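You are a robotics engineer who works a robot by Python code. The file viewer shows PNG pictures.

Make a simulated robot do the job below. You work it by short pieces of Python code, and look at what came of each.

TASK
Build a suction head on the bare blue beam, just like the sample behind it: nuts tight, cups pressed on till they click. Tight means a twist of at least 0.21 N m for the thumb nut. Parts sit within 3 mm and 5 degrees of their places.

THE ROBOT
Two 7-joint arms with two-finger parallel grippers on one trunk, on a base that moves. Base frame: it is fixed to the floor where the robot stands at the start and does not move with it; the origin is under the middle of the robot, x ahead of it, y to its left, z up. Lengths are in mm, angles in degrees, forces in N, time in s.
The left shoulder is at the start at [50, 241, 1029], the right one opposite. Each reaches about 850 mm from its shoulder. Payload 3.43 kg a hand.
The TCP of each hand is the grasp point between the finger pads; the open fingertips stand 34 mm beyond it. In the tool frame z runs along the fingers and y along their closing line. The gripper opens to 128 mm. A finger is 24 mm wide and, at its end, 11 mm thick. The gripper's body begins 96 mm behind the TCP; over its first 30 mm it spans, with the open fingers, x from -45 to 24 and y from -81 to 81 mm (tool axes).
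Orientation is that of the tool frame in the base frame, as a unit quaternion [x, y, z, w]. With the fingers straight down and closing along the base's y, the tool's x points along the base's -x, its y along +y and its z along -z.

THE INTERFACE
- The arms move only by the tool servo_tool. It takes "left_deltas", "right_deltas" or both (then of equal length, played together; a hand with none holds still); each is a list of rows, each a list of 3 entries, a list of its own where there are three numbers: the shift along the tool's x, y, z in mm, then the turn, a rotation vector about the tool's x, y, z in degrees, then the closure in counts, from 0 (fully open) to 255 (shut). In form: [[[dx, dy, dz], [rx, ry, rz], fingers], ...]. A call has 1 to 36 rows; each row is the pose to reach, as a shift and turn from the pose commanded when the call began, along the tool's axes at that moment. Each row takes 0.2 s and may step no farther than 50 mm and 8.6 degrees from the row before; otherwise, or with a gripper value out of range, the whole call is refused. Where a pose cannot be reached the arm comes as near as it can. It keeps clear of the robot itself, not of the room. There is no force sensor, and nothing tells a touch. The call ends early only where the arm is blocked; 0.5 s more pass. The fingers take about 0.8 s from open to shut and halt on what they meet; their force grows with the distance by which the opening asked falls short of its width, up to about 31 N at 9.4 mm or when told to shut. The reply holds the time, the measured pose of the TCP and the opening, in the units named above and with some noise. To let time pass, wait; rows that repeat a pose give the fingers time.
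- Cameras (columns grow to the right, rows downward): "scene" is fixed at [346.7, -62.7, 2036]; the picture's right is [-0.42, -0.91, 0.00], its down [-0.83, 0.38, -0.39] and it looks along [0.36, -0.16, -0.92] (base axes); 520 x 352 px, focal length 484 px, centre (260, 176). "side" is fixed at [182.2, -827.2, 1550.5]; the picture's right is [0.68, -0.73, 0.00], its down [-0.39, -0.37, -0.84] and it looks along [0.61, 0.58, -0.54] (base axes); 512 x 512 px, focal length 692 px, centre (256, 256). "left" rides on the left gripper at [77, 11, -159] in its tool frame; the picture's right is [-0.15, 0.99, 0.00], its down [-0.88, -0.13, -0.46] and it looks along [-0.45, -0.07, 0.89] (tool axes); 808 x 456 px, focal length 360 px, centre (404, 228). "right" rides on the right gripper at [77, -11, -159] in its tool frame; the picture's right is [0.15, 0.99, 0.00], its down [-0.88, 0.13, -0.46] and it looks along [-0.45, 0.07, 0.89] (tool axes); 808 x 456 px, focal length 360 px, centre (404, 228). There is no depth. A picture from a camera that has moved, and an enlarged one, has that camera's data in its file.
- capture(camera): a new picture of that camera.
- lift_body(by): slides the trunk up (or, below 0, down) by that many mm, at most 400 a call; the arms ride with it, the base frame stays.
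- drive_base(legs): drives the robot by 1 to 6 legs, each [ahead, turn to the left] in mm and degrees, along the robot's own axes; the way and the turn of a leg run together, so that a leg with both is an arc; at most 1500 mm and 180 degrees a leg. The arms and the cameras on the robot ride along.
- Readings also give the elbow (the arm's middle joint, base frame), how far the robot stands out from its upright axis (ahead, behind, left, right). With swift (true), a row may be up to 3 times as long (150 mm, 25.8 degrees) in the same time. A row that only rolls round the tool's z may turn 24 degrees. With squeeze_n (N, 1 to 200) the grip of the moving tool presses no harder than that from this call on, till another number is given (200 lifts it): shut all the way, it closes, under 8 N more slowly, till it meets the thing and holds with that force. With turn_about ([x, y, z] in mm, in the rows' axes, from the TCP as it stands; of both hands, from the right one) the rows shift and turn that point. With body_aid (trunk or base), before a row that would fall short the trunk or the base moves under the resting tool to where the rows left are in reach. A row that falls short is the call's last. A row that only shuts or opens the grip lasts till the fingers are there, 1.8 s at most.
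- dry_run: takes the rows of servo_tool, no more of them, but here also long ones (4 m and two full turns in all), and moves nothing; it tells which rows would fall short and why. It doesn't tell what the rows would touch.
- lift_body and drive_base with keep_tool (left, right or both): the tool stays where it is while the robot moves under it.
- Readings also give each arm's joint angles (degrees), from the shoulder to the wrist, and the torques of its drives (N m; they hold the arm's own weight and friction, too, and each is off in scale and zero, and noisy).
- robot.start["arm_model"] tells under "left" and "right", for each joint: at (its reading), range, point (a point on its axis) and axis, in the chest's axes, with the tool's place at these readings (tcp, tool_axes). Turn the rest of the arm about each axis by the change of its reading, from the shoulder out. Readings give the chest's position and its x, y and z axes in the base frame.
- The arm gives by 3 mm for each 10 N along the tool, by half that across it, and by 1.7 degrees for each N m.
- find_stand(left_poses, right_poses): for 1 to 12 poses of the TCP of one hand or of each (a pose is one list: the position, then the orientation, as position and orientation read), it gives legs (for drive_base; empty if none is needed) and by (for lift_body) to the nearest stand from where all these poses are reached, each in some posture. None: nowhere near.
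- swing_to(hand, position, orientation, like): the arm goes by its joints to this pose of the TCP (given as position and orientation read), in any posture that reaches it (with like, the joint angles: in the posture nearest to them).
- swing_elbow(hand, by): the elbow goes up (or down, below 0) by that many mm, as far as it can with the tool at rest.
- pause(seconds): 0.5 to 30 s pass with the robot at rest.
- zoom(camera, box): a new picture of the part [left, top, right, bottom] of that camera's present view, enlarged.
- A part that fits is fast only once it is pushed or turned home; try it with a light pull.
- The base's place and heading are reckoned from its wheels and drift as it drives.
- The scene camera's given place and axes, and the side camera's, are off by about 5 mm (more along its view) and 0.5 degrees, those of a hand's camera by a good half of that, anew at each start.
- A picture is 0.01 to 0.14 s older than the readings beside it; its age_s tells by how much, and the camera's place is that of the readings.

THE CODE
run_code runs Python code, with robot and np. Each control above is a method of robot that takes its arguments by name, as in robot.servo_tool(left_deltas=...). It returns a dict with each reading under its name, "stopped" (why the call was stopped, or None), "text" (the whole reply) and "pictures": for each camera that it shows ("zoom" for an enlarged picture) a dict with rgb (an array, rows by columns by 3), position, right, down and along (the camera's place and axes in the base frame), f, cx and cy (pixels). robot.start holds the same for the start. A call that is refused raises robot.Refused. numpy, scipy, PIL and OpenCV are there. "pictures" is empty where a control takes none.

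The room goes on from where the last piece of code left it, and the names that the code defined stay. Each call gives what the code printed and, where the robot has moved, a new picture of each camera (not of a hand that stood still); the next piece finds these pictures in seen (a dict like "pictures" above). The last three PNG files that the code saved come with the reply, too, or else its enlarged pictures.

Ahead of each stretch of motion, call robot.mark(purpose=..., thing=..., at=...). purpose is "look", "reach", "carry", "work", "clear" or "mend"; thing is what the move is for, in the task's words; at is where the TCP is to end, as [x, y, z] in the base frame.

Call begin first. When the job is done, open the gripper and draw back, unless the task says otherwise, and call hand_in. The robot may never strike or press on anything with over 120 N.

Request:
begin()

```text
The code runs in /workdir/runs/start0.
time_s: 0.0
left_position: [375.6, 439.7, 1131.3]
left_orientation: [0.001, 1.0, 0.0, 0.0]
left_grip_width: 127.7
left_joint angles: [130.3, -13.3, 81.0, 74.5, 53.8, 115.2, 107.2]
left_joint torques: [10.06, -0.14, -6.3, -1.96, -0.14, -0.05, -0.02]
left_elbow: [284.1, 188.6, 1228.1]
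right_position: [267.5, -147.9, 1166.8]
right_orientation: [-0.001, 1.0, 0.0, 0.0]
right_grip_width: 128.0
right_joint angles: [149.8, 34.4, -89.8, 94.9, -33.6, 115.2, -105.6]
right_joint torques: [6.93, -2.37, 3.06, -4.08, 0.0, 0.01, 0.0]
right_elbow: [185.3, -399.7, 1260.7]
trunk travel left (down, up): [-200.0, 201.0]
robot x, y, heading: [1.4, 3.8, 0.3]
stands out: [421.0, 280.0, 520.0, 460.0]
chest position: [0.8, 0.2, 1028.7]
chest axes: [[1.0, 0.0, 0.0], [0.0, 1.0, 0.0], [0.0, 0.0, 1.0]]
at 0 s; pictures: scene, right, left, side
```

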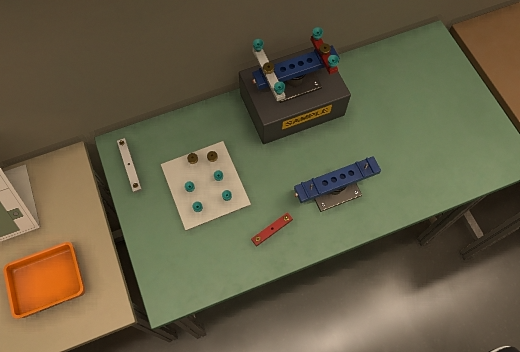

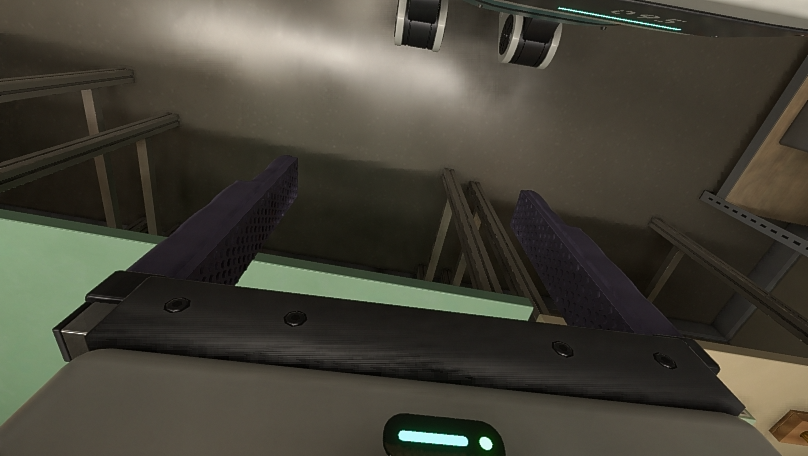

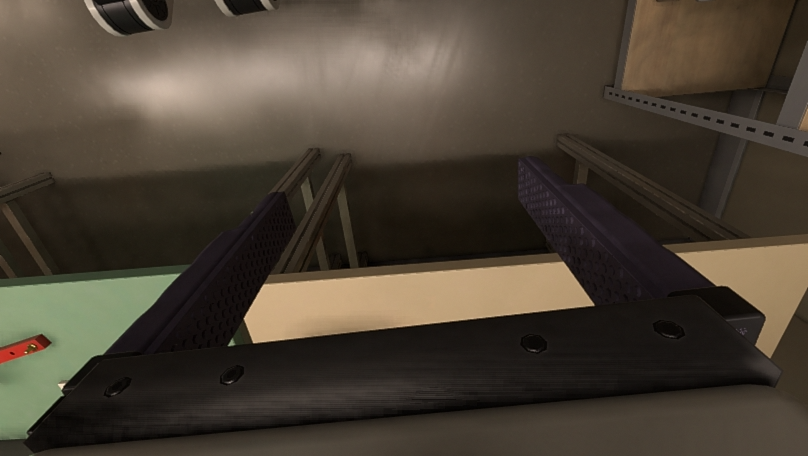

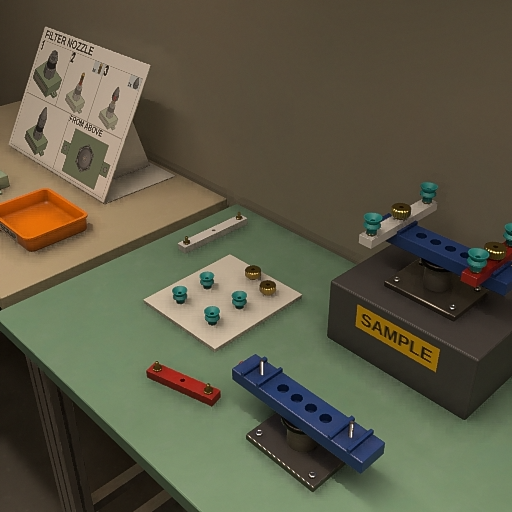

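```python
import numpy as np, cv2
from PIL import Image
print(robot.start.keys())
print(robot.start['arm_model'])
for k,p in robot.start['pictures'].items():
    print(k,{a:b for a,b in p.items() if a!='rgb'})
Z={}
def zm(cam,box,name):
    r=robot.zoom(camera=cam,box=box)
    p=r['pictures']['zoom']
    Z[name]=p
    Image.fromarray(p['rgb']).save(name+'.png')
    print(name,p['rgb'].shape,{a:b for a,b in p.items() if a!='rgb'})
    return p
zm('scene',[235,15,355,135],'sc_sample')
zm('side',[342,160,512,330],'si_sample')
zm('side',[222,335,392,505],'si_beam')
```

```text
dict_keys(['stopped', 'text', 'time_s', 'left_position', 'left_orientation', 'left_grip_width', 'left_joint angles', 'left_joint torques', 'left_elbow', 'right_position', 'right_orientation', 'right_grip_width', 'right_joint angles', 'right_joint torques', 'right_elbow', 'trunk travel left (down, up)', 'robot x, y, heading', 'stands out', 'chest position', 'chest axes', 'pictures', 'arm_model'])
{'left': {'at': [130.25, -13.35, 80.97, 74.51, 53.8, 115.16, 107.23], 'range': [[-66.0, 170.0], [-23.0, 147.0], [-147.0, 147.0], [2.0, 144.0], [-164.0, 164.0], [-115.0, 115.0], [-172.0, 172.0]], 'point': [[50.0, 176.8, 0.0], [50.0, 241.2, 0.0], [119.1, 219.7, 58.5], [281.6, 188.8, 200.2], [321.3, 262.2, 251.8], [376.0, 438.5, 338.5], [376.0, 438.6, 283.5]], 'axis': [[0.0, -1.0, 0.0], [-0.6462, 0.0, 0.7632], [-0.7426, 0.2308, -0.6287], [-0.6658, -0.1528, 0.7303], [-0.2682, -0.8644, -0.4253], [-0.9551, 0.2963, 0.0], [0.0, -0.0002, 1.0]], 'slides': [False, False, False, False, False, False, False], 'tcp': [376.0, 438.6, 102.5], 'tool_axes': [[-1.0, 0.0001, 0.0], [0.0001, 1.0, 0.0002], [0.0, 0.0002, -1.0]]}, 'right': {'at': [149.84, 34.38, -89.8, 94.88, -33.63, 115.16, -105.64], 'range': [[-66.0, 170.0], [-23.0, 147.0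], [-147.0, 147.0], [2.0, 144.0], [-164.0, 164.0], [-115.0, 115.0], [-172.0, 172.0]], 'point': [[50.0, -176.7, 0.0], [50.0, -241.1, 0.0], [88.6, -293.7, 66.4], [184.2, -399.7, 231.0], [216.4, -326.0, 287.1], [266.2, -148.4, 374.3], [266.3, -148.3, 319.3]], 'axis': [[0.0, -1.0, 0.0], [0.8646, 0.0, -0.5025], [0.4147, -0.5647, 0.7136], [-0.8656, -0.0029, 0.5008], [0.2444, 0.8704, 0.4275], [-0.9628, 0.2703, 0.0001], [0.0006, 0.0025, -1.0]], 'slides': [False, False, False, False, False, False, False], 'tcp': [266.4, -147.9, 138.3], 'tool_axes': [[-1.0, 0.0008, -0.0006], [0.0008, 1.0, 0.0025], [0.0006, 0.0025, -1.0]]}}
scene {'position': array([ 346.7,  -62.7, 2036. ]), 'right': array([-0.4174, -0.9087,  0.    ]), 'down': array([-0.8349,  0.3835, -0.3947]), 'along': array([ 0.3587, -0.1647, -0.9188]), 'f': 483.6, 'cx': 260.0, 'cy': 176.0, 'age_s': 0.075}
right {'position': array([ 189.6, -159.8, 1324.7]), 'right': array([-0.1452,  0.9894,  0.0016]), 'down': array([0.8796, 0.1283, 0.458 ]), 'along': array([ 0.453 ,  0.0679, -0.8889]), 'f': 359.6, 'cx': 404.0, 'cy': 228.0, 'age_s': 0.075}
left {'position': array([ 299.2,  450.6, 1291.4]), 'right': array([ 1.470e-01,  9.891e-01, -4.000e-04]), 'down': array([ 0.8807, -0.1307,  0.4552]), 'along': array([ 0.4502, -0.0673, -0.8903]), 'f': 359.6, 'cx': 404.0, 'cy': 228.0, 'age_s': 0.092}
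side {'position': array([ 182.2, -827.2, 1550.5]), 'right': array([ 0.6837, -0.7297,  0.    ]), 'down': array([-0.3944, -0.3696, -0.8413]), 'along': array([ 0.6139,  0.5753, -0.5405]), 'f': 691.6, 'cx': 256.0, 'cy': 256.0, 'age_s': 0.092}
sc_sample (352, 520, 3) {'position': array([ 346.7,  -62.7, 2036. ]), 'right': array([-0.4174, -0.9087,  0.    ]), 'down': array([-0.8349,  0.3835, -0.3947]), 'along': array([ 0.3587, -0.1647, -0.9188]), 'f': 1418.4, 'cx': 157.3, 'cy': 472.3, 'age_s': 0.075}
si_sample (512, 512, 3) {'position': array([ 182.2, -827.2, 1550.5]), 'right': array([ 0.6837, -0.7297,  0.    ]), 'down': array([-0.3944, -0.3696, -0.8413]), 'along': array([ 0.6139,  0.5753, -0.5405]), 'f': 2083.0, 'cx': -259.0, 'cy': 289.1, 'age_s': 0.092}
si_beam (512, 512, 3) {'position': array([ 182.2, -827.2, 1550.5]), 'right': array([ 0.6837, -0.7297,  0.    ]), 'down': array([-0.3944, -0.3696, -0.8413]), 'along': array([ 0.6139,  0.5753, -0.5405]), 'f': 2083.0, 'cx': 102.4, 'cy': -237.9, 'age_s': 0.092}
at 0 s; pictures: sc_sample.png, si_sample.png, si_beam.png
```

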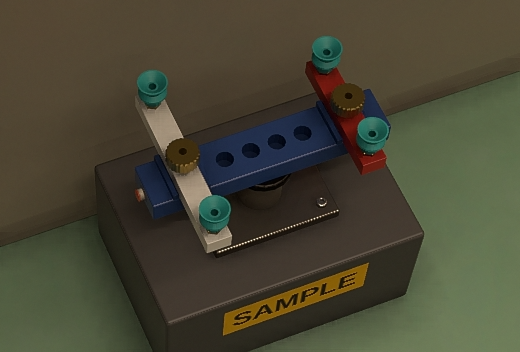

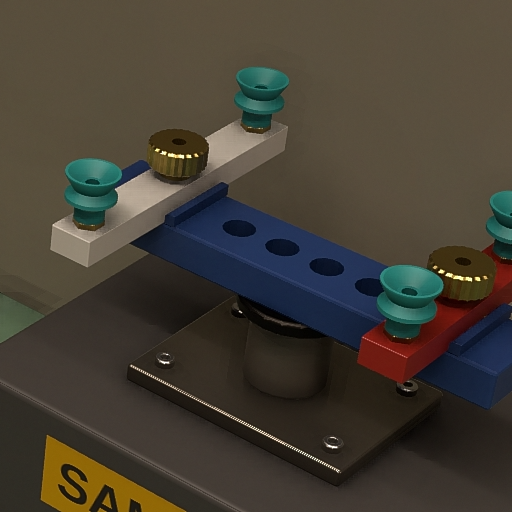

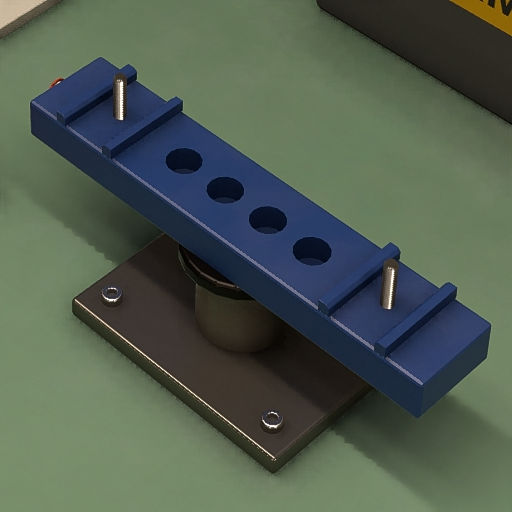

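```python
zm('side',[140,245,310,355],'si_parts')
zm('side',[135,340,235,420],'si_red')
zm('side',[165,195,265,265],'si_white')
```

```text
si_parts (512, 512, 3) {'position': array([ 182.2, -827.2, 1550.5]), 'right': array([ 0.6837, -0.7297,  0.    ]), 'down': array([-0.3944, -0.3696, -0.8413]), 'along': array([ 0.6139,  0.5753, -0.5405]), 'f': 2083.0, 'cx': 349.4, 'cy': 123.5, 'age_s': 0.092}
si_red (512, 512, 3) {'position': array([ 182.2, -827.2, 1550.5]), 'right': array([ 0.6837, -0.7297,  0.    ]), 'down': array([-0.3944, -0.3696, -0.8413]), 'along': array([ 0.6139,  0.5753, -0.5405]), 'f': 3541.0, 'cx': 619.5, 'cy': -378.9, 'age_s': 0.092}
si_white (512, 512, 3) {'position': array([ 182.2, -827.2, 1550.5]), 'right': array([ 0.6837, -0.7297,  0.    ]), 'down': array([-0.3944, -0.3696, -0.8413]), 'along': array([ 0.6139,  0.5753, -0.5405]), 'f': 3541.0, 'cx': 465.9, 'cy': 389.1, 'age_s': 0.092}
at 0 s; pictures: si_parts.png, si_red.png, si_white.png
```

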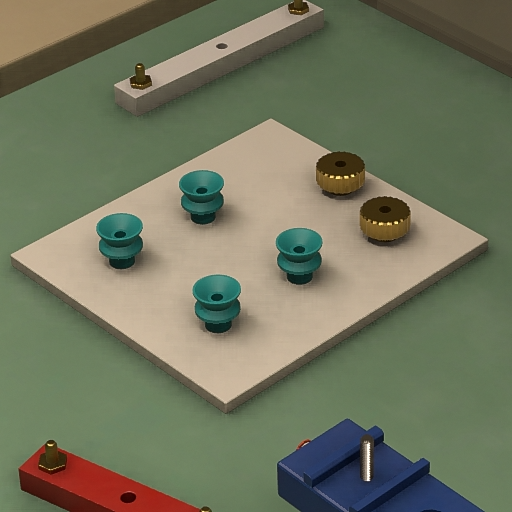

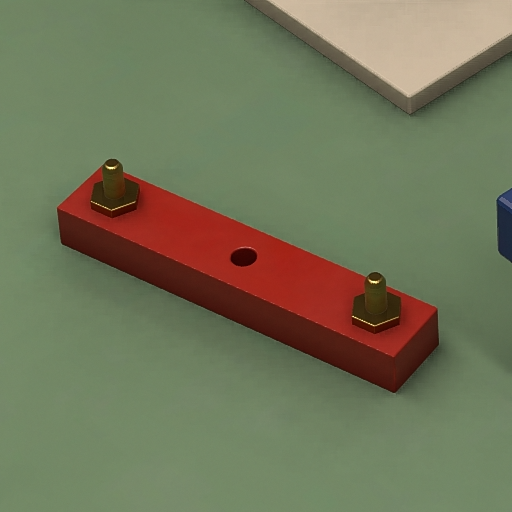

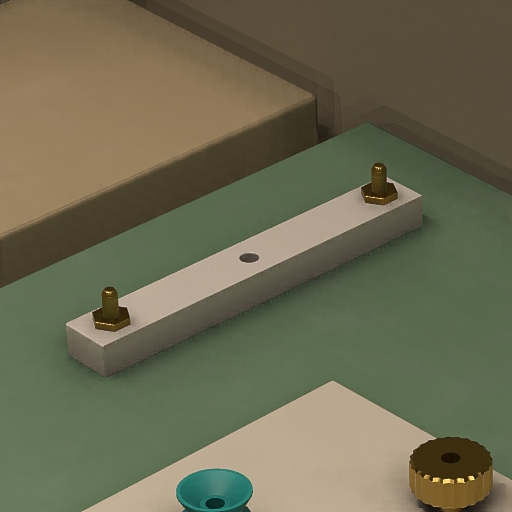

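```python
zm('scene',[150,135,265,235],'sc_parts')
zm('scene',[240,145,390,255],'sc_beam')
zm('scene',[90,130,170,200],'sc_white')
```

```text
sc_parts (352, 520, 3) {'position': array([ 346.7,  -62.7, 2036. ]), 'right': array([-0.4174, -0.9087,  0.    ]), 'down': array([-0.8349,  0.3835, -0.3947]), 'along': array([ 0.3587, -0.1647, -0.9188]), 'f': 1702.1, 'cx': 444.8, 'cy': 144.3, 'age_s': 0.075}
sc_beam (352, 520, 3) {'position': array([ 346.7,  -62.7, 2036. ]), 'right': array([-0.4174, -0.9087,  0.    ]), 'down': array([-0.8349,  0.3835, -0.3947]), 'along': array([ 0.3587, -0.1647, -0.9188]), 'f': 1547.4, 'cx': 84.0, 'cy': 99.2, 'age_s': 0.075}
sc_white (352, 520, 3) {'position': array([ 346.7,  -62.7, 2036. ]), 'right': array([-0.4174, -0.9087,  0.    ]), 'down': array([-0.8349,  0.3835, -0.3947]), 'along': array([ 0.3587, -0.1647, -0.9188]), 'f': 2431.6, 'cx': 913.7, 'cy': 231.3, 'age_s': 0.075}
at 0 s; pictures: sc_parts.png, sc_beam.png, sc_white.png
```

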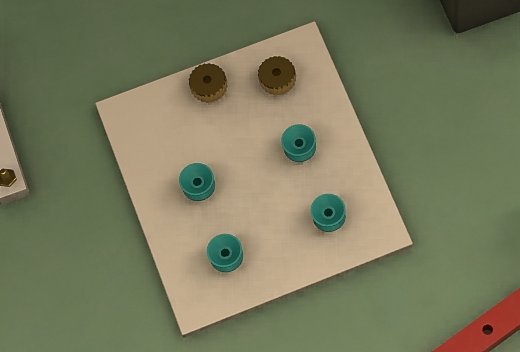

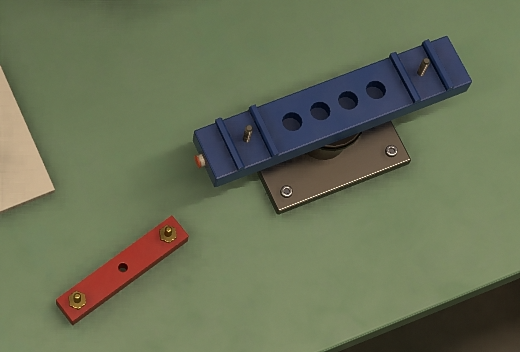

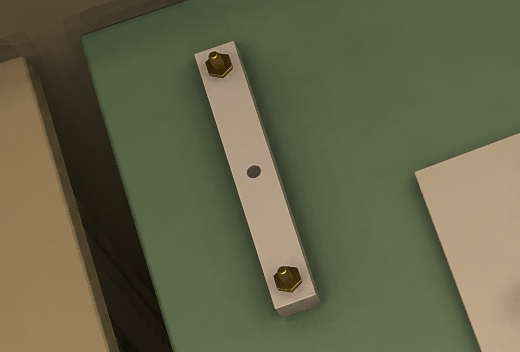

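```python
def ray(p,u,v):
    d=np.array(p['along'])+np.array(p['right'])*(u-p['cx'])/p['f']+np.array(p['down'])*(v-p['cy'])/p['f']
    return np.array(p['position'],float),d/np.linalg.norm(d)
def tri(*obs):
    A=np.zeros((3,3));b=np.zeros(3);rs=[]
    for p,u,v in obs:
        o,d=ray(p,u,v);M=np.eye(3)-np.outer(d,d);A+=M;b+=M@o;rs.append((o,d))
    x=np.linalg.solve(A,b)
    return x,[float(np.linalg.norm(np.cross(x-o,d))) for o,d in rs]
def onz(p,u,v,z):
    o,d=ray(p,u,v);return o+d*(z-o[2])/d[2]
def proj(p,X):
    d=np.array(X,float)-p['position'];z=d@p['along']
    return np.array([p['cx']+p['f']*(d@p['right'])/z,p['cy']+p['f']*(d@p['down'])/z])
np.set_printoptions(precision=2,suppress=True,linewidth=150)
F={
'red hole':(('sc_beam',122.5,267.5),('si_red',243.5,256.5)),
'red nip L':(('sc_beam',76,295),('si_red',112.5,163)),
'red nip R':(('sc_beam',168,229),('si_red',375.5,277)),
'white hole':(('sc_white',253.5,171.5),('si_white',249,257.5)),
'white nip near':(('sc_white',285,270),('si_white',110,290)),
'white nip far':(('sc_white',214,56),('si_white',379,166)),
'studL top':(('sc_beam',249,127),('si_beam',120.5,76)),
'studL bot':(('sc_beam',246,141),('si_beam',121,119)),
'studR top':(('sc_beam',427,61),('si_beam',390,263)),
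'studR bot':(('sc_beam',421,75),('si_beam',388,307)),
'hole1':(('sc_beam',291.5,121),('si_beam',184,160.5)),
'hole4':(('sc_beam',375.5,90),('si_beam',312,250.5)),
'nutA':(('sc_parts',207,79),('si_parts',340.5,163.5)),
'nutB':(('sc_parts',276.5,72),('si_parts',385,209)),
'cup1':(('sc_parts',196,178.5),('si_parts',201.5,183)),
'cup2':(('sc_parts',298.5,140),('si_parts',299,241)),
'cup3':(('sc_parts',224.5,249.5),('si_parts',120,226)),
'cup4':(('sc_parts',328,209),('si_parts',217,289)),
'mat nr':(('sc_parts',412,243),('si_parts',226,405)),
'mat fr':(('sc_parts',315,22),('si_parts',488,241)),
'mat fl':(('sc_parts',96,102),('si_parts',271,119)),
'mat nl':(('sc_parts',183,334),('si_parts',11,257)),
'S nutL':(('sc_sample',182,151),('si_sample',178.5,141)),
'S nutR':(('sc_sample',348.5,96),('si_sample',463,261)),
'S cup wn':(('sc_sample',214,209),('si_sample',93,173)),
'S cup wf':(('sc_sample',151.5,84),('si_sample',262.5,80)),
'S cup rn':(('sc_sample',373,130),('si_sample',411,281)),
'S hole1':(('sc_sample',224.5,159),('si_sample',239,228)),
'beam c nr':(('sc_beam',472,81),('si_beam',420,385)),
'beam c fr':(('sc_beam',449,36),('si_beam',490,325)),
'beam c nl':(('sc_beam',213,177),('si_beam',31,101)),
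'beam c fl':(('sc_beam',193,131),('si_beam',102,57)),
}
P={}
for k,obs in F.items():
    x,e=tri(*[(Z[n],u,v) for n,u,v in obs]);P[k]=x
    print(k,x,np.round(e,1))
```

```text
red hole [ 658.47 -239.53  857.05] [4.1 4.1]
red nip L [ 649.38 -195.05  871.2 ] [4.3 4.3]
red nip R [ 668.63 -283.65  870.51] [3.9 3.9]
white hole [981.07  32.25 860.07] [2.7 2.7]
white nip near [912.74  34.24 874.88] [2.9 2.9]
white nip far [1047.9    28.36  874.15] [2.1 2.1]
studL top [ 695.94 -361.14  944.  ] [3.8 3.8]
studL bot [ 695.44 -361.1   918.62] [3. 3.]
studR top [ 688.36 -512.3   942.56] [3.6 3.6]
studR bot [ 688.34 -512.77  917.56] [2.7 2.7]
hole1 [ 694.34 -400.06  920.29] [3.8 3.8]
hole4 [ 690.8  -472.74  919.52] [3.4 3.4]
nutA [ 923.1  -129.07  870.29] [2.8 2.8]
nutB [ 906.79 -179.19  870.02] [2.8 2.8]
cup1 [847.34 -91.53 876.91] [3.3 3.3]
cup2 [ 844.67 -171.9   876.94] [3. 3.]
cup3 [786.76 -90.02 877.52] [3.5 3.5]
cup4 [ 784.67 -170.1   876.54] [3.6 3.6]
mat nr [ 743.9  -218.39  849.59] [4. 4.]
mat fr [ 943.92 -225.09  850.56] [2.6 2.6]
mat fl [948.58 -45.8  853.19] [3.1 3.1]
mat nl [748.41 -39.29 851.51] [4.2 4.2]
S nutL [ 977.75 -374.56 1065.25] [1.6 1.6]
S nutR [ 971.31 -526.28 1063.86] [1.1 1.1]
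S cup wn [ 910.17 -371.09 1074.18] [1.9 1.9]
S cup wf [1045.14 -377.98 1073.79] [0.5 0.5]
S cup rn [ 925.86 -523.73 1073.58] [1.3 1.3]
S hole1 [ 976.21 -414.25 1033.02] [1.7 1.7]
beam c nr [ 665.77 -545.89  918.09] [3.9 3.9]
beam c fr [ 707.7  -548.83  919.3 ] [3.4 3.4]
beam c nl [ 678.06 -323.87  918.69] [4.4 4.4]
beam c fl [ 719.63 -327.1   919.47] [3.2 3.2]
at 0 s; pictures: none, as the robot has not moved
```

```python
S=robot.start['pictures']
for n,uv in dict(nl=(152,327),nr=(520,172),fl=(95,135),fr=(443,20)).items(): print('table',n,onz(S['scene'],*uv,845))
print('right cam edge',onz(S['right'],0,207,845),onz(S['right'],530,297,845))
for n,uv in dict(foot1=(315,150),foot2=(346,155),foot3=(45,175),foot4=(565,137),wheel=(130,25),wheel2=(250,10)).items(): print('L',n,onz(S['left'],*uv,40))
for n,uv in dict(foot1=(447,170),foot2=(472,183),foot3=(175,118),foot4=(130,72),wheel=(420,45),wheel2=(530,65)).items(): print('R',n,onz(S['right'],*uv,40))
for z in (150,250,350): print(z,onz(S['right'],600,27,z),onz(S['right'],760,36,z))
q=[0,1,0,0]
pts=[[923,-129,895],[695,-361,970],[688,-512,970],[658,-240,880],[627,-358,970],[847,-91,895]]
print(robot.find_stand(right_poses=[p+q for p in pts])['text'])
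print(robot.find_stand(left_poses=[p+q for p in pts])['text'])
print(robot.find_stand(right_poses=[p+q for p in pts+[[960,32,880]]])['text'])
print(robot.find_stand(left_poses=[p+q for p in pts+[[960,32,880]]])['text'])
print(robot.find_stand(right_poses=[p+q for p in pts],left_poses=[p+q for p in [[960,32,880],[675,-361,970]]])['text'])
zm('right',[380,0,808,240],'r0')
zm('side',[0,300,212,512],'si_leg')
zm('scene',[100,200,520,352],'sc_front')
```

```text
table nl [565.26 117.86 845.  ]
table nr [ 530.38 -916.62  845.  ]
table fl [1116.04   89.08  845.  ]
table fr [ 1054.06 -1014.13   845.  ]
right cam edge [ 484.89 -709.41  845.  ] [531.73 103.4  845.  ]
L foot1 [581.11  91.54  40.  ]
L foot2 [614.65 195.52  40.  ]
L foot3 [ 526.26 -903.44   40.  ]
L foot4 [663.97 959.06  40.  ]
L wheel [ 125.75 -364.6    40.  ]
L wheel2 [141.81   8.83  40.  ]
R foot1 [581.67  61.11  40.  ]
R foot2 [618.06 164.72  40.  ]
R foot3 [ 534.34 -909.92   40.  ]
R foot4 [  404.41 -1034.87    40.  ]
R wheel [ 188.35 -106.4    40.  ]
R wheel2 [193.61 258.01  40.  ]
150 [ 68.64 390.01 150.  ] [ 23.14 856.15 150.  ]
250 [ 78.94 343.21 250.  ] [ 37.31 769.66 250.  ]
350 [ 89.24 296.4  350.  ] [ 51.48 683.18 350.  ]
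legs: [[0.0, -26.6], [335.4, 0.0], [0.0, 56.6]]
by: 0.0
legs: [[0.0, -45.0], [530.3, 0.0], [0.0, 45.0]]
by: 100.0
legs: [[225.0, 0.0], [0.0, 60.0]]
by: 100.0
legs: [[0.0, -38.7], [480.2, 0.0], [0.0, 23.7]]
by: 100.0
legs: None
by: None
r0 (456, 808, 3) {'position': array([ 189.6, -159.8, 1324.7]), 'right': array([-0.15,  0.99,  0.  ]), 'down': array([0.88, 0.13, 0.46]), 'along': array([ 0.45,  0.07, -0.89]), 'f': 678.9, 'cx': 45.3, 'cy': 430.4, 'age_s': 0.075}
si_leg (512, 512, 3) {'position': array([ 182.2, -827.2, 1550.5]), 'right': array([ 0.68, -0.73,  0.  ]), 'down': array([-0.39, -0.37, -0.84]), 'along': array([ 0.61,  0.58, -0.54]), 'f': 1670.3, 'cx': 618.3, 'cy': -106.3, 'age_s': 0.092}
sc_front (352, 520, 3) {'position': array([ 346.7,  -62.7, 2036. ]), 'right': array([-0.42, -0.91,  0.  ]), 'down': array([-0.83,  0.38, -0.39]), 'along': array([ 0.36, -0.16, -0.92]), 'f': 598.7, 'cx': 198.1, 'cy': 134.1, 'age_s': 0.075}
at 0 s; pictures: scene, side, r0.png, si_leg.png, sc_front.png
```

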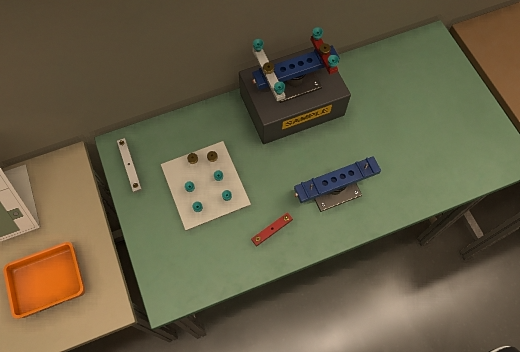

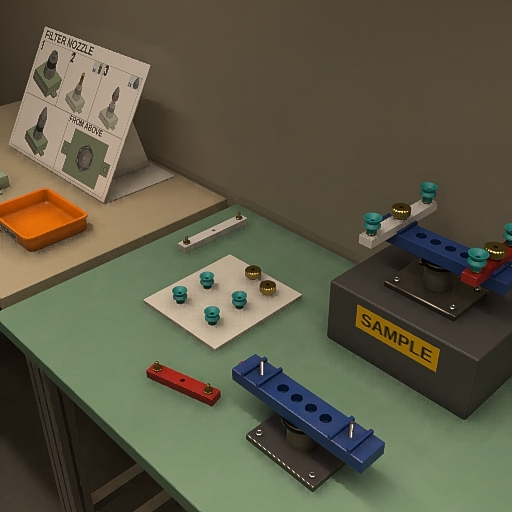

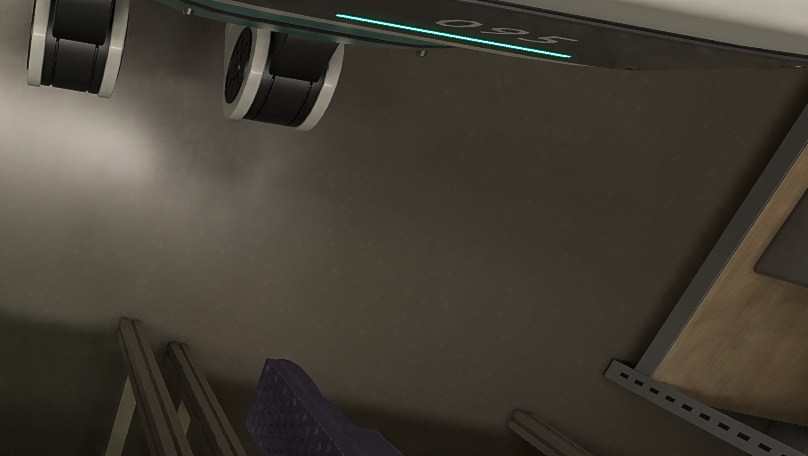

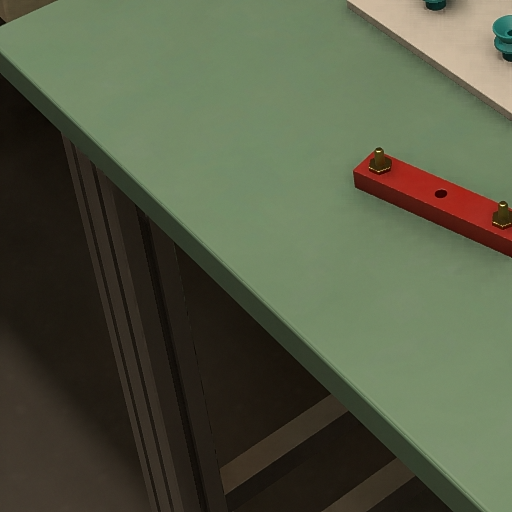

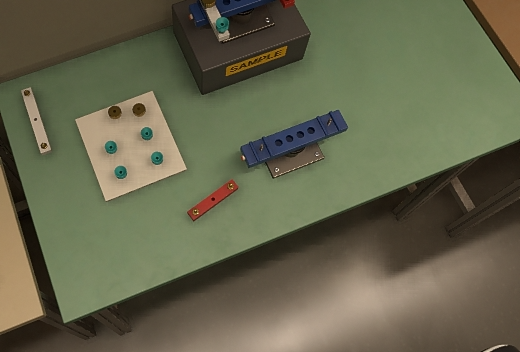

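```python
from scipy.spatial.transform import Rotation as Rot
from scipy.optimize import least_squares
AM=robot.start['arm_model']
def rotm(a,t):
    K=np.array([[0,-a[2],a[1]],[a[2],0,-a[0]],[-a[1],a[0],0]]);return np.eye(3)+np.sin(t)*K+(1-np.cos(t))*K@K
def fk(h,q,full=False):
    m=AM[h];R=np.eye(3);t=np.zeros(3);pts=[];axs=[]
    for i in range(7):
        a=np.array(m['axis'][i]);a=a/np.linalg.norm(a);p=np.array(m['point'][i])
        pts.append(R@p+t);axs.append(R@a)
        Ri=rotm(a,np.radians(q[i]-m['at'][i]))
        t=R@(p-Ri@p)+t;R=R@Ri
    T=np.array(m['tool_axes']).T
    if full: return R@np.array(m['tcp'])+t,R@T,np.array(pts),np.array(axs)
    return R@np.array(m['tcp'])+t,R@T
for h in ('left','right'):
    p,R,pts,axs=fk(h,[0]*7,True);print(h,p,'\n',R,'\n',pts,'\n',axs)
# wrist distance vs J4
for j4 in (2,20,40,60,90,120,144):
    p,R,pts,axs=fk('right',[0,0,0,j4,0,0,0],True);print(j4,np.linalg.norm(pts[5]-pts[1]))
print(tri((S['left'],130,25),(S['right'],420,40)),tri((S['left'],250,8),(S['right'],530,60)))
for z in (900,1000,1100): print(onz(S['right'],640,33,z))
for i in range(5):
    r=robot.capture(camera='right');print(r['time_s'],r['right_position'],r['right_orientation'],r['right_joint torques'],r['robot x, y, heading'],r['pictures']['right']['position'])
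```

```text
left [  49.87  241.14 -845.93] 
 [[-1.  0.  0.]
 [ 0.  1.  0.]
 [-0.  0. -1.]] 
 [[  50.    176.8     0.  ]
 [  50.    241.2     0.  ]
 [  50.    241.19  -93.06]
 [  69.95  241.19 -309.95]
 [  49.89  241.16 -405.99]
 [  49.94  241.19 -609.93]
 [  49.86  241.17 -664.93]] 
 [[ 0. -1.  0.]
 [ 1.  0.  0.]
 [-0. -0.  1.]
 [-0. -1. -0.]
 [-0. -0.  1.]
 [-0. -1. -0.]
 [-0. -0.  1.]]
right [  49.98 -241.15 -846.06] 
 [[-1.  0. -0.]
 [ 0.  1.  0.]
 [ 0.  0. -1.]] 
 [[  50.   -176.7     0.  ]
 [  50.   -241.1     0.  ]
 [  49.98 -241.14  -93.09]
 [  69.98 -241.12 -310.04]
 [  49.96 -241.12 -406.04]
 [  49.98 -241.18 -610.06]
 [  49.99 -241.11 -665.06]] 
 [[ 0. -1.  0.]
 [-1.  0.  0.]
 [-0.  0. -1.]
 [-0. -1. -0.]
 [-0.  0. -1.]
 [ 0. -1. -0.]
 [-0.  0. -1.]]
2 610.6679651769206
20 607.7389968825328
40 586.9540524402951
60 548.3404818202528
90 459.70084267751656
120 339.7615966006946
144 226.73854628905505
(array([ 177.97, -123.31,  410.62]), [0.8590523177405468, 0.8590523177405703]) (array([182.93, 137.41, 400.42]), [0.7292978629242605, 0.7292978629243034])
[145.02  82.28 900.  ]
[ 155.51   25.28 1000.  ]
[ 166.01  -31.72 1100.  ]
Traceback (most recent call last):
  File "code6", line 25, in <module>
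    r=robot.capture(camera='right');print(r['time_s'],r['right_position'],r['right_orientation'],r['right_joint torques'],r['robot x, y, heading'],r['pictures']['right']['position'])
                                          ~^^^^^^^^^^
KeyError: 'time_s'
at 0 s; pictures: none, as the robot has not moved
```

```python
r=robot.capture(camera='right');print(r.keys(),r['text'])
def Rz(d): return Rot.from_euler('z',d,degrees=True).as_matrix()
def Ry(d): return Rot.from_euler('y',d,degrees=True).as_matrix()
R0=np.diag([-1.,1,-1])
def Rt(yaw,tilt=0): return Rz(yaw)@Ry(-tilt)@R0     # tilt>0: fingers point forward
def ik(h,p,R,q0,free7=False):
    rg=np.array(AM[h]['range']);mid=rg.mean(1);half=(rg[:,1]-rg[:,0])/2
    def f(q):
        pp,RR=fk(h,q)
        w=((q-mid)/half)**3*0.5
        if free7:
            return np.r_[pp-p,(RR[:,2]-R[:,2])*300,w]
        return np.r_[pp-p,Rot.from_matrix(R.T@RR).as_rotvec()*300,w]
    s=least_squares(f,np.clip(q0,rg[:,0]+.1,rg[:,1]-.1),bounds=(rg[:,0],rg[:,1]),max_nfev=40)
    return s.x,np.linalg.norm(s.fun[:6]),np.min(np.minimum(s.x-rg[:,0],rg[:,1]-s.x)[:6])
tg={'white':([975,32,882],0),'nutA':([923,-129,895],0),'cup3':([787,-90,895],0),'red':([658,-240,882],0),'sL':([695,-361,990],0),'sR':([688,-512,990],0),'wn':([627,-358,1000],0),'rn':([643,-510,1000],0),'rf':([733,-514,1000],0)}
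def ev(h,X,Y,th,lift,q0):
    print('stand',h,X,Y,th,lift)
    for k,(p,yaw) in tg.items():
        pc=Rz(-th)@(np.array(p)-[X,Y,1029+lift]);Rc=Rz(-th)@Rt(yaw)
        q,e,m=ik(h,pc,Rc,q0)
        el=Rz(th)@fk(h,q,True)[2][3]+[X,Y,1029+lift]
        print('  ',k,np.round(q),round(e,1),round(m),np.round(el))
q0=np.array([80,50,-60,80,-40,80,-60.])
ev('right',290,-130,30,180,q0)
ev('right',270,-90,40,180,q0)
ev('right',300,-170,35,180,q0)
ev('left',330,-330,-15,180,q0*[1,1,-1,1,-1,1,-1])
```

```text
dict_keys(['stopped', 'text', 'taken', 'pictures']) taken
stand right 290 -130 30 180
   white [  82.    0. -103.    8.  -78.   79. -143.] 16.4 6 [ 710. -144. 1164.]
   nutA [  85.   45.  -96.   74.  -91.   80. -120.] 0.0 35 [ 758. -374. 1185.]
   cup3 [ 86.  47. -99. 104. -96.  79. -92.] 0.0 36 [ 756. -383. 1188.]
   red [  59.   78.  -82.  142. -111.   82.  -85.] 0.0 2 [ 667. -536. 1168.]
   sL [  70.  110.  -70.  140.  -84.   86. -119.] 0.0 4 [ 531. -612. 1246.]
   sR [  71.  134.  -79.  127.  -82.   80. -156.] 0.0 13 [ 410. -614. 1277.]
   wn [  65.  117.  -64.  144.  -76.   85. -121.] 36.4 0 [ 501. -615. 1269.]
   rn [  80.  142.  -81.  134.  -82.   86. -157.] 0.0 5 [ 359. -606. 1253.]
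   rf [  70.  126.  -75.  119.  -81.   83. -156.] 0.0 21 [ 453. -618. 1271.]
stand right 270 -90 40 180
   white [  82.   31.  -92.   39.  -89.   80. -132.] 0.0 35 [ 764. -176. 1168.]
   nutA [  79.   67.  -89.   84.  -93.   80. -123.] 0.0 35 [ 747. -367. 1183.]
   cup3 [ 79.  70. -92. 114. -98.  80. -95.] 0.0 30 [ 740. -382. 1185.]
   red [  42.  105.  -75.  144. -109.   63.  -95.] 9.6 0 [ 629. -500. 1260.]
   sL [  75.  135.  -80.  137.  -83.   82. -137.] 0.0 7 [ 463. -548. 1267.]
   sR [  98.  147.  -87.  117.  -93.  100. -170.] 0.0 0 [ 394. -543. 1174.]
   wn [  73.  147.  -78.  144.  -77.   81. -143.] 19.4 0 [ 400. -537. 1285.]
   rn [ 109.  147.  -83.  119.  -96.  115. -169.] 29.2 0 [ 401. -537. 1132.]
   rf [  74.  140.  -84.  110.  -80.   83. -170.] 0.0 7 [ 436. -546. 1271.]
stand right 300 -170 35 180
   white [  82.    2.  -98.    8.  -83.   80. -139.] 11.4 6 [ 725. -155. 1163.]
   nutA [  84.   48.  -95.   79.  -92.   80. -114.] 0.0 35 [ 785. -390. 1185.]
   cup3 [ 85.  47. -98. 105. -96.  79. -86.] 0.0 36 [ 786. -385. 1188.]
   red [  56.   75.  -80.  144. -113.   84.  -75.] 2.5 0 [ 718. -531. 1157.]
   sL [  64.  113.  -64.  144.  -82.   83. -112.] 7.2 0 [ 573. -630. 1263.]
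   sR [  75.  141.  -82.  135.  -83.   81. -151.] 0.0 6 [ 418. -637. 1272.]
   wn [  69.  114.  -65.  144.  -74.   88. -114.] 59.7 0 [ 563. -634. 1256.]
   rn [ 113.  147.  -87.  141.  -90.  115. -151.] 3.0 0 [ 398. -622. 1112.]
   rf [  72.  133.  -78.  127.  -81.   82. -151.] 0.0 14 [ 464. -642. 1274.]
stand left 330 -330 -15 180
   white [ 85.   3. 102.  55.  87.  78. 137.] 0.0 26 [ 747. -154. 1180.]
   nutA [105. -19. 129.  81.  68.  60. 144.] 0.0 4 [ 699. -270. 1274.]
   cup3 [121. -18. 143. 116.  74.  42. 118.] 0.0 4 [ 673. -260. 1351.]
   red [121. -23. 147. 135.  96.  54.  95.] 117.7 0 [ 660. -284. 1345.]
   sL [133. -23. 147. 109.  63.  71. 138.] 200.1 0 [ 628. -275. 1394.]
   sR [105. -23. 147.  45.  61.  90. 172.] 266.5 0 [ 686. -291. 1268.]
   wn [148. -23. 147. 144.  73.  61. 109.] 213.7 0 [ 573. -260. 1446.]
   rn [106. -23. 147.  46.  61.  94. 172.] 298.2 0 [ 685. -290. 1273.]
   rf [107. -23. 147.  45.  60.  88. 172.] 238.1 0 [ 684. -290. 1279.]
at 0 s; pictures: none, as the robot has not moved
```

```python
import itertools
def geo(X,Y,th,lift):
    sh=np.array([X,Y,1029+lift])+Rz(th)@[50,-241,0]
    out={}
    for k,(p,yaw) in tg.items():
        w=np.array(p)+[0,0,236.]
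        if k=='white': w=np.array([981,32,850])-270*Rt(0,25)[:,2]
        d=Rz(-th)@(w-sh);out[k]=(np.linalg.norm(d),np.degrees(np.arctan2(d[1],d[0])))
    return sh,out
for X,Y,th in [(320,-60,0),(320,-60,10),(300,-40,15),(280,-40,20),(330,-100,5),(260,-30,25),(250,0,25),(290,0,15)]:
    sh,o=geo(X,Y,th,150);print((X,Y,th),np.round(sh),{k:(round(a),round(b)) for k,(a,b) in o.items()})
def ev2(X,Y,th,lift,tilt=25,yw=0):
    print('stand',X,Y,th,lift)
    t2={'white':(np.array([981,32,850])-32*Rt(0,tilt)[:,2],Rt(0,tilt)),'wplace':(np.array([695,-361,955])-32*Rt(0,tilt)[:,2],Rt(0,tilt))}
    for k,(p,yaw) in tg.items():
        if k!='white': t2[k]=(np.array(p),Rt(yaw))
    for k,(p,R) in t2.items():
        pc=Rz(-th)@(np.array(p)-[X,Y,1029+lift]);Rc=Rz(-th)@R
        q,e,m=ik('right',pc,Rc,q0)
        el=Rz(th)@fk('right',q,True)[2][3]+[X,Y,1029+lift]
        print('  ',k,np.round(q),round(e,1),round(m),np.round(el))
ev2(280,-40,20,150)
ev2(250,0,25,150)
ev2(250,0,25,50)
```

```text
(320, -60, 0) [ 370. -301. 1179.] {'white': (604, 34), 'nutA': (581, 17), 'cup3': (470, 27), 'red': (301, 12), 'sL': (334, -10), 'sR': (385, -34), 'wn': (269, -13), 'rn': (349, -37), 'rf': (425, -30)}
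(320, -60, 10) [ 411. -289. 1179.] {'white': (564, 25), 'nutA': (538, 7), 'cup3': (428, 18), 'red': (259, 1), 'sL': (297, -24), 'sR': (359, -49), 'wn': (234, -28), 'rn': (326, -54), 'rf': (397, -45)}
(300, -40, 15) [ 411. -260. 1179.] {'white': (548, 18), 'nutA': (531, -1), 'cup3': (416, 9), 'red': (256, -10), 'sL': (305, -35), 'sR': (378, -57), 'wn': (244, -39), 'rn': (346, -62), 'rf': (414, -53)}
(280, -40, 20) [ 409. -249. 1179.] {'white': (544, 12), 'nutA': (530, -7), 'cup3': (413, 3), 'red': (256, -18), 'sL': (310, -41), 'sR': (386, -63), 'wn': (250, -47), 'rn': (355, -68), 'rf': (422, -59)}
(330, -100, 5) [ 401. -336. 1179.] {'white': (600, 33), 'nutA': (564, 17), 'cup3': (460, 27), 'red': (281, 15), 'sL': (299, -10), 'sR': (340, -37), 'wn': (234, -11), 'rn': (304, -41), 'rf': (381, -33)}
(260, -30, 25) [ 407. -227. 1179.] {'white': (534, 4), 'nutA': (527, -14), 'cup3': (407, -5), 'red': (258, -28), 'sL': (321, -50), 'sR': (403, -70), 'wn': (262, -56), 'rn': (373, -75), 'rf': (438, -66)}
(250, 0, 25) [ 397. -197. 1179.] {'white': (529, 1), 'nutA': (532, -18), 'cup3': (407, -10), 'red': (271, -34), 'sL': (343, -54), 'sR': (431, -72), 'wn': (286, -60), 'rn': (402, -77), 'rf': (465, -68)}
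(290, 0, 15) [ 401. -220. 1179.] {'white': (537, 13), 'nutA': (532, -5), 'cup3': (410, 4), 'red': (265, -19), 'sL': (330, -41), 'sR': (412, -60), 'wn': (271, -46), 'rn': (382, -65), 'rf': (447, -57)}
stand 280 -40 20 150
   white [  88.   18. -104.   62. -109.   66. -109.] 0.0 41 [ 718. -219. 1163.]
   wplace [  75.  124.  -74.  144.  -98.   67. -136.] 16.4 0 [ 359. -552. 1227.]
   nutA [  89.   40.  -97.   67.  -88.   82. -132.] 0.0 33 [ 708. -335. 1170.]
   cup3 [  90.   47.  -99.  103.  -92.   81. -104.] 0.0 34 [ 695. -372. 1177.]
   red [  60.   84.  -74.  138. -102.   83. -106.] 0.0 6 [ 559. -521. 1158.]
   sL [  68.  104.  -62.  127.  -82.   92. -136.] 0.0 17 [ 465. -554. 1210.]
   sR [  72.  118.  -72.  109.  -81.   90. -168.] 0.0 25 [ 391. -556. 1225.]
   wn [  80.  115.  -68.  139.  -78.   95. -134.] 0.0 5 [ 405. -559. 1206.]
   rn [  78.  126.  -74.  117.  -81.   92. -168.] 0.0 21 [ 346. -551. 1220.]
   rf [  73.  109.  -69.  100.  -84.   94. -168.] 0.0 21 [ 437. -557. 1211.]
stand 250 0 25 150
   white [  88.   31. -104.   67. -110.   65. -111.] 0.0 43 [ 707. -212. 1165.]
   wplace [  81.  135.  -81.  140.  -98.   65. -146.] 0.0 4 [ 313. -494. 1215.]
   nutA [  87.   50.  -95.   66.  -89.   83. -139.] 0.0 32 [ 686. -311. 1167.]
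   cup3 [  87.   60.  -95.  104.  -93.   83. -111.] 0.0 32 [ 661. -360. 1169.]
   red [  56.   99.  -73.  135.  -98.   74. -117.] 0.0 9 [ 508. -487. 1201.]
   sL [  72.  114.  -69.  119.  -81.   91. -148.] 0.0 24 [ 431. -504. 1219.]
   sR [  91.  120.  -82.  101.  -90.   99. -172.] 16.5 16 [ 391. -508. 1180.]
   wn [  78.  125.  -70.  132.  -78.   92. -147.] 0.0 12 [ 364. -503. 1221.]
   rn [  95.  127.  -81.  108.  -90.  104. -172.] 17.5 11 [ 353. -505. 1168.]
   rf [  87.  112.  -78.   93.  -90.   99. -172.] 19.3 16 [ 434. -506. 1188.]
stand 250 0 25 50
   white [  98.   33. -101.   70. -104.   74. -115.] 0.0 41 [ 705. -220. 1112.]
   wplace [  93.  128.  -63.  134.  -84.   91. -148.] 0.0 10 [ 346. -504. 1078.]
   nutA [ 102.   50. -100.   66.  -83.   92. -139.] 0.0 23 [ 684. -311. 1119.]
   cup3 [ 105.   60. -100.  104.  -82.   91. -112.] 0.0 24 [ 658. -361. 1121.]
   red [  75.  101.  -67.  136.  -82.   94. -119.] 0.0 8 [ 495. -492. 1097.]
   sL [  58.  115.  -40.  113.  -70.  102. -149.] 0.0 13 [ 436. -496. 1155.]
   sR [  86.  115.  -61.   95.  -87.  115. -172.] 16.5 0 [ 415. -507. 1097.]
   wn [  64.  127.  -44.  124.  -63.  101. -149.] 0.0 14 [ 367. -493. 1169.]
   rn [  84.  123.  -59.  102.  -82.  115. -172.] 15.9 0 [ 372. -506. 1105.]
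   rf [  79.  108.  -54.   87.  -89.  115. -172.] 22.4 0 [ 457. -501. 1106.]
at 0 s; pictures: none, as the robot has not moved
```

```python
def ev3(X,Y,th,lift,tilt=12):
    print('stand',X,Y,th,lift)
    t2={'white':(np.array([945,33,850])-32*Rt(0,tilt)[:,2],Rt(-2,tilt)),'whiteup':(np.array([945,33,930])-32*Rt(0,tilt)[:,2],Rt(-2,tilt)),'wplace':(np.array([659,-359,925])-32*Rt(0,tilt)[:,2],Rt(-2,tilt)),
    'redp':([658,-240,882],Rt(-78)),'redup':([658,-240,1000],Rt(-78)),'redp2':([658,-240,882],Rt(102))}
    for k,(p,yaw) in tg.items():
        if k not in('white','red'): t2[k]=(np.array(p),Rt(-3))
    for k,(p,R) in t2.items():
        pc=Rz(-th)@(np.array(p)-[X,Y,1029+lift]);Rc=Rz(-th)@R
        q,e,m=ik('right',pc,Rc,q0)
        el=Rz(th)@fk('right',q,True)[2][3]+[X,Y,1029+lift]
        print('  ',k,np.round(q),round(e,1),round(m),np.round(el))
ev3(330,0,0,150)
ev3(330,0,0,100)
a=zm('side',[230,345,290,405],'a');b=zm('side',[325,410,385,470],'b');c=zm('side',[222,255,282,315],'c')
```

```text
stand 330 0 0 150
   white [  85.   -7.  -96.   42.  -99.   75. -126.] 0.0 16 [ 683. -181. 1151.]
   whiteup [  94.   -7.  -96.   45.  -92.   81. -126.] 0.0 16 [ 685. -186. 1199.]
   wplace [  63.   95.  -62.  139.  -96.   80. -133.] 0.0 5 [ 374. -551. 1193.]
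   redp [  82.   64.  -95.  132. -101.   83.  -33.] 0.0 12 [ 533. -511. 1156.]
   redup [109.  64. -98. 132. -78.  91. -34.] 0.0 12 [ 527. -511. 1227.]
   redp2 [  68.   64.  -80.  132. -103.   90.  146.] 0.0 12 [ 526. -510. 1125.]
   nutA [  89.   16.  -98.   56.  -86.   82. -137.] 0.0 33 [ 684. -307. 1169.]
   cup3 [  91.   26. -100.   96.  -90.   80. -107.] 0.0 35 [ 667. -361. 1181.]
   sL [  98.   79.  -89.  120.  -84.   97. -136.] 0.0 18 [ 458. -542. 1190.]
   sR [  49.   92.  -42.  103.  -87.   97. -166.] 0.0 18 [ 392. -551. 1188.]
   wn [  69.   89.  -56.  133.  -81.  100. -132.] 0.0 11 [ 403. -551. 1182.]
   rn [  74.  100.  -66.  111.  -84.   97. -166.] 0.0 18 [ 348. -550. 1197.]
   rf [  95.   83.  -86.   93.  -89.  100. -167.] 0.0 15 [ 438. -546. 1186.]
stand 330 0 0 100
   white [  91.   -7.  -96.   45.  -95.   79. -126.] 0.0 16 [ 686. -186. 1131.]
   whiteup [ 100.   -7.  -96.   43.  -88.   85. -128.] 0.0 16 [ 681. -182. 1178.]
   wplace [  64.   94.  -51.  138.  -87.   89. -134.] 0.0 6 [ 378. -551. 1144.]
   redp [ 94.  64. -97. 133. -91.  86. -33.] 0.0 11 [ 532. -512. 1137.]
   redup [119.  62. -98. 129. -69.  95. -35.] 0.0 15 [ 523. -507. 1203.]
   redp2 [ 75.  64. -76. 133. -94.  95. 147.] 0.0 11 [ 530. -511. 1095.]
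   nutA [  95.   16.  -99.   57.  -82.   86. -136.] 0.0 29 [ 683. -308. 1150.]
   cup3 [ 100.   26. -102.   97.  -82.   81. -108.] 0.0 34 [ 663. -361. 1173.]
   sL [ 110.   77.  -93.  118.  -78.  102. -136.] 0.0 13 [ 463. -539. 1158.]
   sR [  82.   89.  -64.  100.  -87.  108. -165.] 0.0 7 [ 404. -551. 1134.]
   wn [ 100.   87.  -76.  130.  -74.  108. -131.] 0.0 7 [ 416. -549. 1140.]
   rn [  82.   97.  -62.  108.  -83.  108. -165.] 0.0 7 [ 361. -551. 1141.]
   rf [ 109.   81.  -92.   90.  -87.  106. -167.] 0.0 9 [ 446. -544. 1151.]
a (512, 512, 3) {'position': array([ 182.2, -827.2, 1550.5]), 'right': array([ 0.68, -0.73,  0.  ]), 'down': array([-0.39, -0.37, -0.84]), 'along': array([ 0.61,  0.58, -0.54]), 'f': 5901.7, 'cx': 221.9, 'cy': -759.5, 'age_s': 0.092}
b (512, 512, 3) {'position': array([ 182.2, -827.2, 1550.5]), 'right': array([ 0.68, -0.73,  0.  ]), 'down': array([-0.39, -0.37, -0.84]), 'along': array([ 0.61,  0.58, -0.54]), 'f': 5901.7, 'cx': -588.8, 'cy': -1314.1, 'age_s': 0.092}
c (512, 512, 3) {'position': array([ 182.2, -827.2, 1550.5]), 'right': array([ 0.68, -0.73,  0.  ]), 'down': array([-0.39, -0.37, -0.84]), 'along': array([ 0.61,  0.58, -0.54]), 'f': 5901.7, 'cx': 290.1, 'cy': 8.5, 'age_s': 0.092}
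at 0 s; pictures: a.png, b.png, c.png
```

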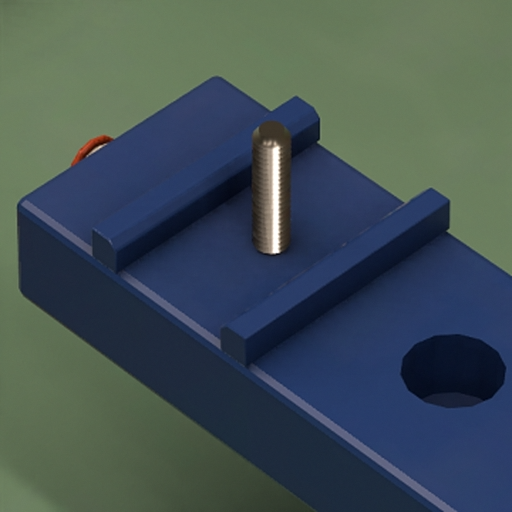

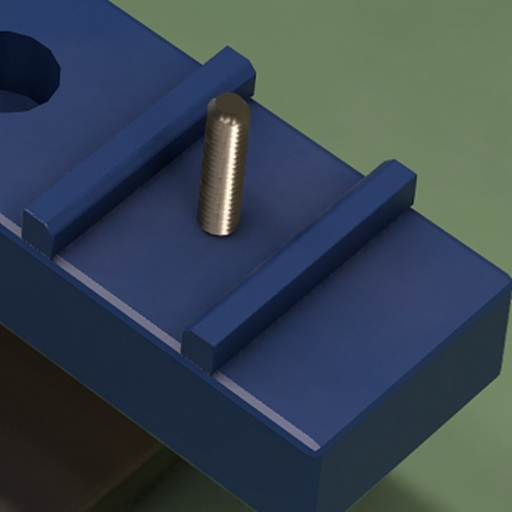

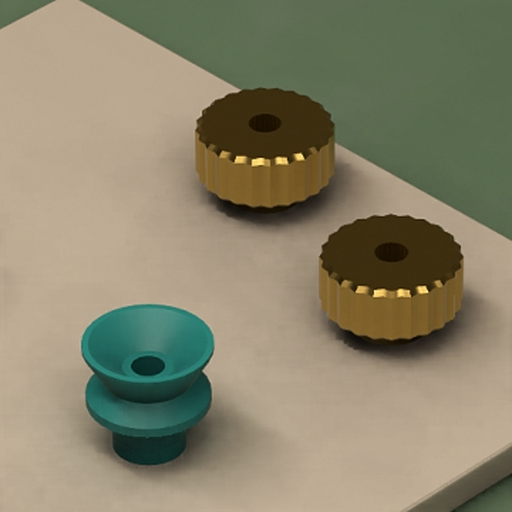

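```python
zm('side',[355,190,425,260],'S1');zm('side',[452,222,512,292],'S2');zm('side',[140,350,200,410],'d')
def sz(p,uv1,uv2,X):
    z=(np.array(X)-p['position'])@p['along'];return np.hypot(uv1[0]-uv2[0],uv1[1]-uv2[1])*z/p['f']
def height(p,uvb,uvt,zb):
    B=onz(p,*uvb,zb);o,d=ray(p,*uvt);t=((B-o)[:2]@d[:2])/(d[:2]@d[:2]);return (o+t*d)[2]-zb
print('stud d',sz(Z['a'],(252,190),(291,190),P['studL top']),sz(Z['b'],(202,170),(246,172),P['studR top']))
print('stud h',height(Z['a'],(272,242),(271,131),919),height(Z['b'],(219,221),(229,106),919))
print('rib inner',onz(Z['a'],117,271,919),onz(Z['a'],222,352,919),onz(Z['a'],246,364,919),height(Z['a'],(246,364),(245,336),919))
print('rib inner',onz(Z['b'],52,258,919),onz(Z['b'],183,357,919),onz(Z['b'],211,372,919))
print('nut d',sz(Z['c'],(319,260),(464,260),P['nutB']),'hole',sz(Z['c'],(374,252),(409,252),P['nutB']))
print('nut knurl h',height(Z['c'],(391,341),(392,290),858))
print('cup d',sz(Z['c'],(82,347),(214,347),P['cup2']),'bellow',sz(Z['c'],(86,400),(212,400),P['cup2']),'neck',sz(Z['c'],(113,440),(186,440),P['cup2']),'hole',sz(Z['c'],(130,365),(165,365),P['cup2']))
print('cup h',height(Z['c'],(149.5,441),(148,346),851),'bellow h',height(Z['c'],(149.5,441),(148.5,394),851))
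print('red',[onz(Z['si_red'],*uv,857) for uv in [(58,208),(396,356),(438,310)]],height(Z['si_red'],(395,392),(396,356),845))
print('white',[onz(Z['si_white'],*uv,859) for uv in [(67,324),(104,346),(422,196)]],height(Z['si_white'],(106,376),(104,346),847))
```

```text
S1 (512, 512, 3) {'position': array([ 182.2, -827.2, 1550.5]), 'right': array([ 0.68, -0.73,  0.  ]), 'down': array([-0.39, -0.37, -0.84]), 'along': array([ 0.61,  0.58, -0.54]), 'f': 5058.6, 'cx': -724.1, 'cy': 482.7, 'age_s': 0.092}
S2 (512, 512, 3) {'position': array([ 182.2, -827.2, 1550.5]), 'right': array([ 0.68, -0.73,  0.  ]), 'down': array([-0.39, -0.37, -0.84]), 'along': array([ 0.61,  0.58, -0.54]), 'f': 5058.6, 'cx': -1360.5, 'cy': 248.7, 'age_s': 0.092}
d (512, 512, 3) {'position': array([ 182.2, -827.2, 1550.5]), 'right': array([ 0.68, -0.73,  0.  ]), 'down': array([-0.39, -0.37, -0.84]), 'along': array([ 0.61,  0.58, -0.54]), 'f': 5901.7, 'cx': 989.9, 'cy': -802.1, 'age_s': 0.092}
stud d 6.022268128126657 6.123435051859198
stud h 22.875999388739615 22.72469594373547
rib inner [ 671.75 -346.06  919.  ] [ 669.76 -370.32  919.  ] [ 670.35 -374.79  919.  ] 5.7696900815141134
rib inner [ 663.77 -498.8   919.  ] [ 661.98 -522.92  919.  ] [ 662.48 -527.31  919.  ]
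nut d 29.124996249437178 hole 7.030171508484836
nut knurl h 12.48203548305321
cup d 25.670926939526016 bellow 24.504066624093014 neck 14.196800504434842 hole 6.8066851733591704
cup h 23.072577984921168 bellow h 11.47822329321798
red [array([ 631.09, -184.89,  857.  ]), array([ 656.32, -299.  ,  857.  ]), array([ 676.71, -294.6 ,  857.  ])] 13.53032150689694
white [array([898.85,  47.72, 859.  ]), array([897.91,  26.16, 859.  ]), array([1058.67,   17.92,  859.  ])] 13.081138009512415
at 0 s; pictures: S1.png, S2.png, d.png
```

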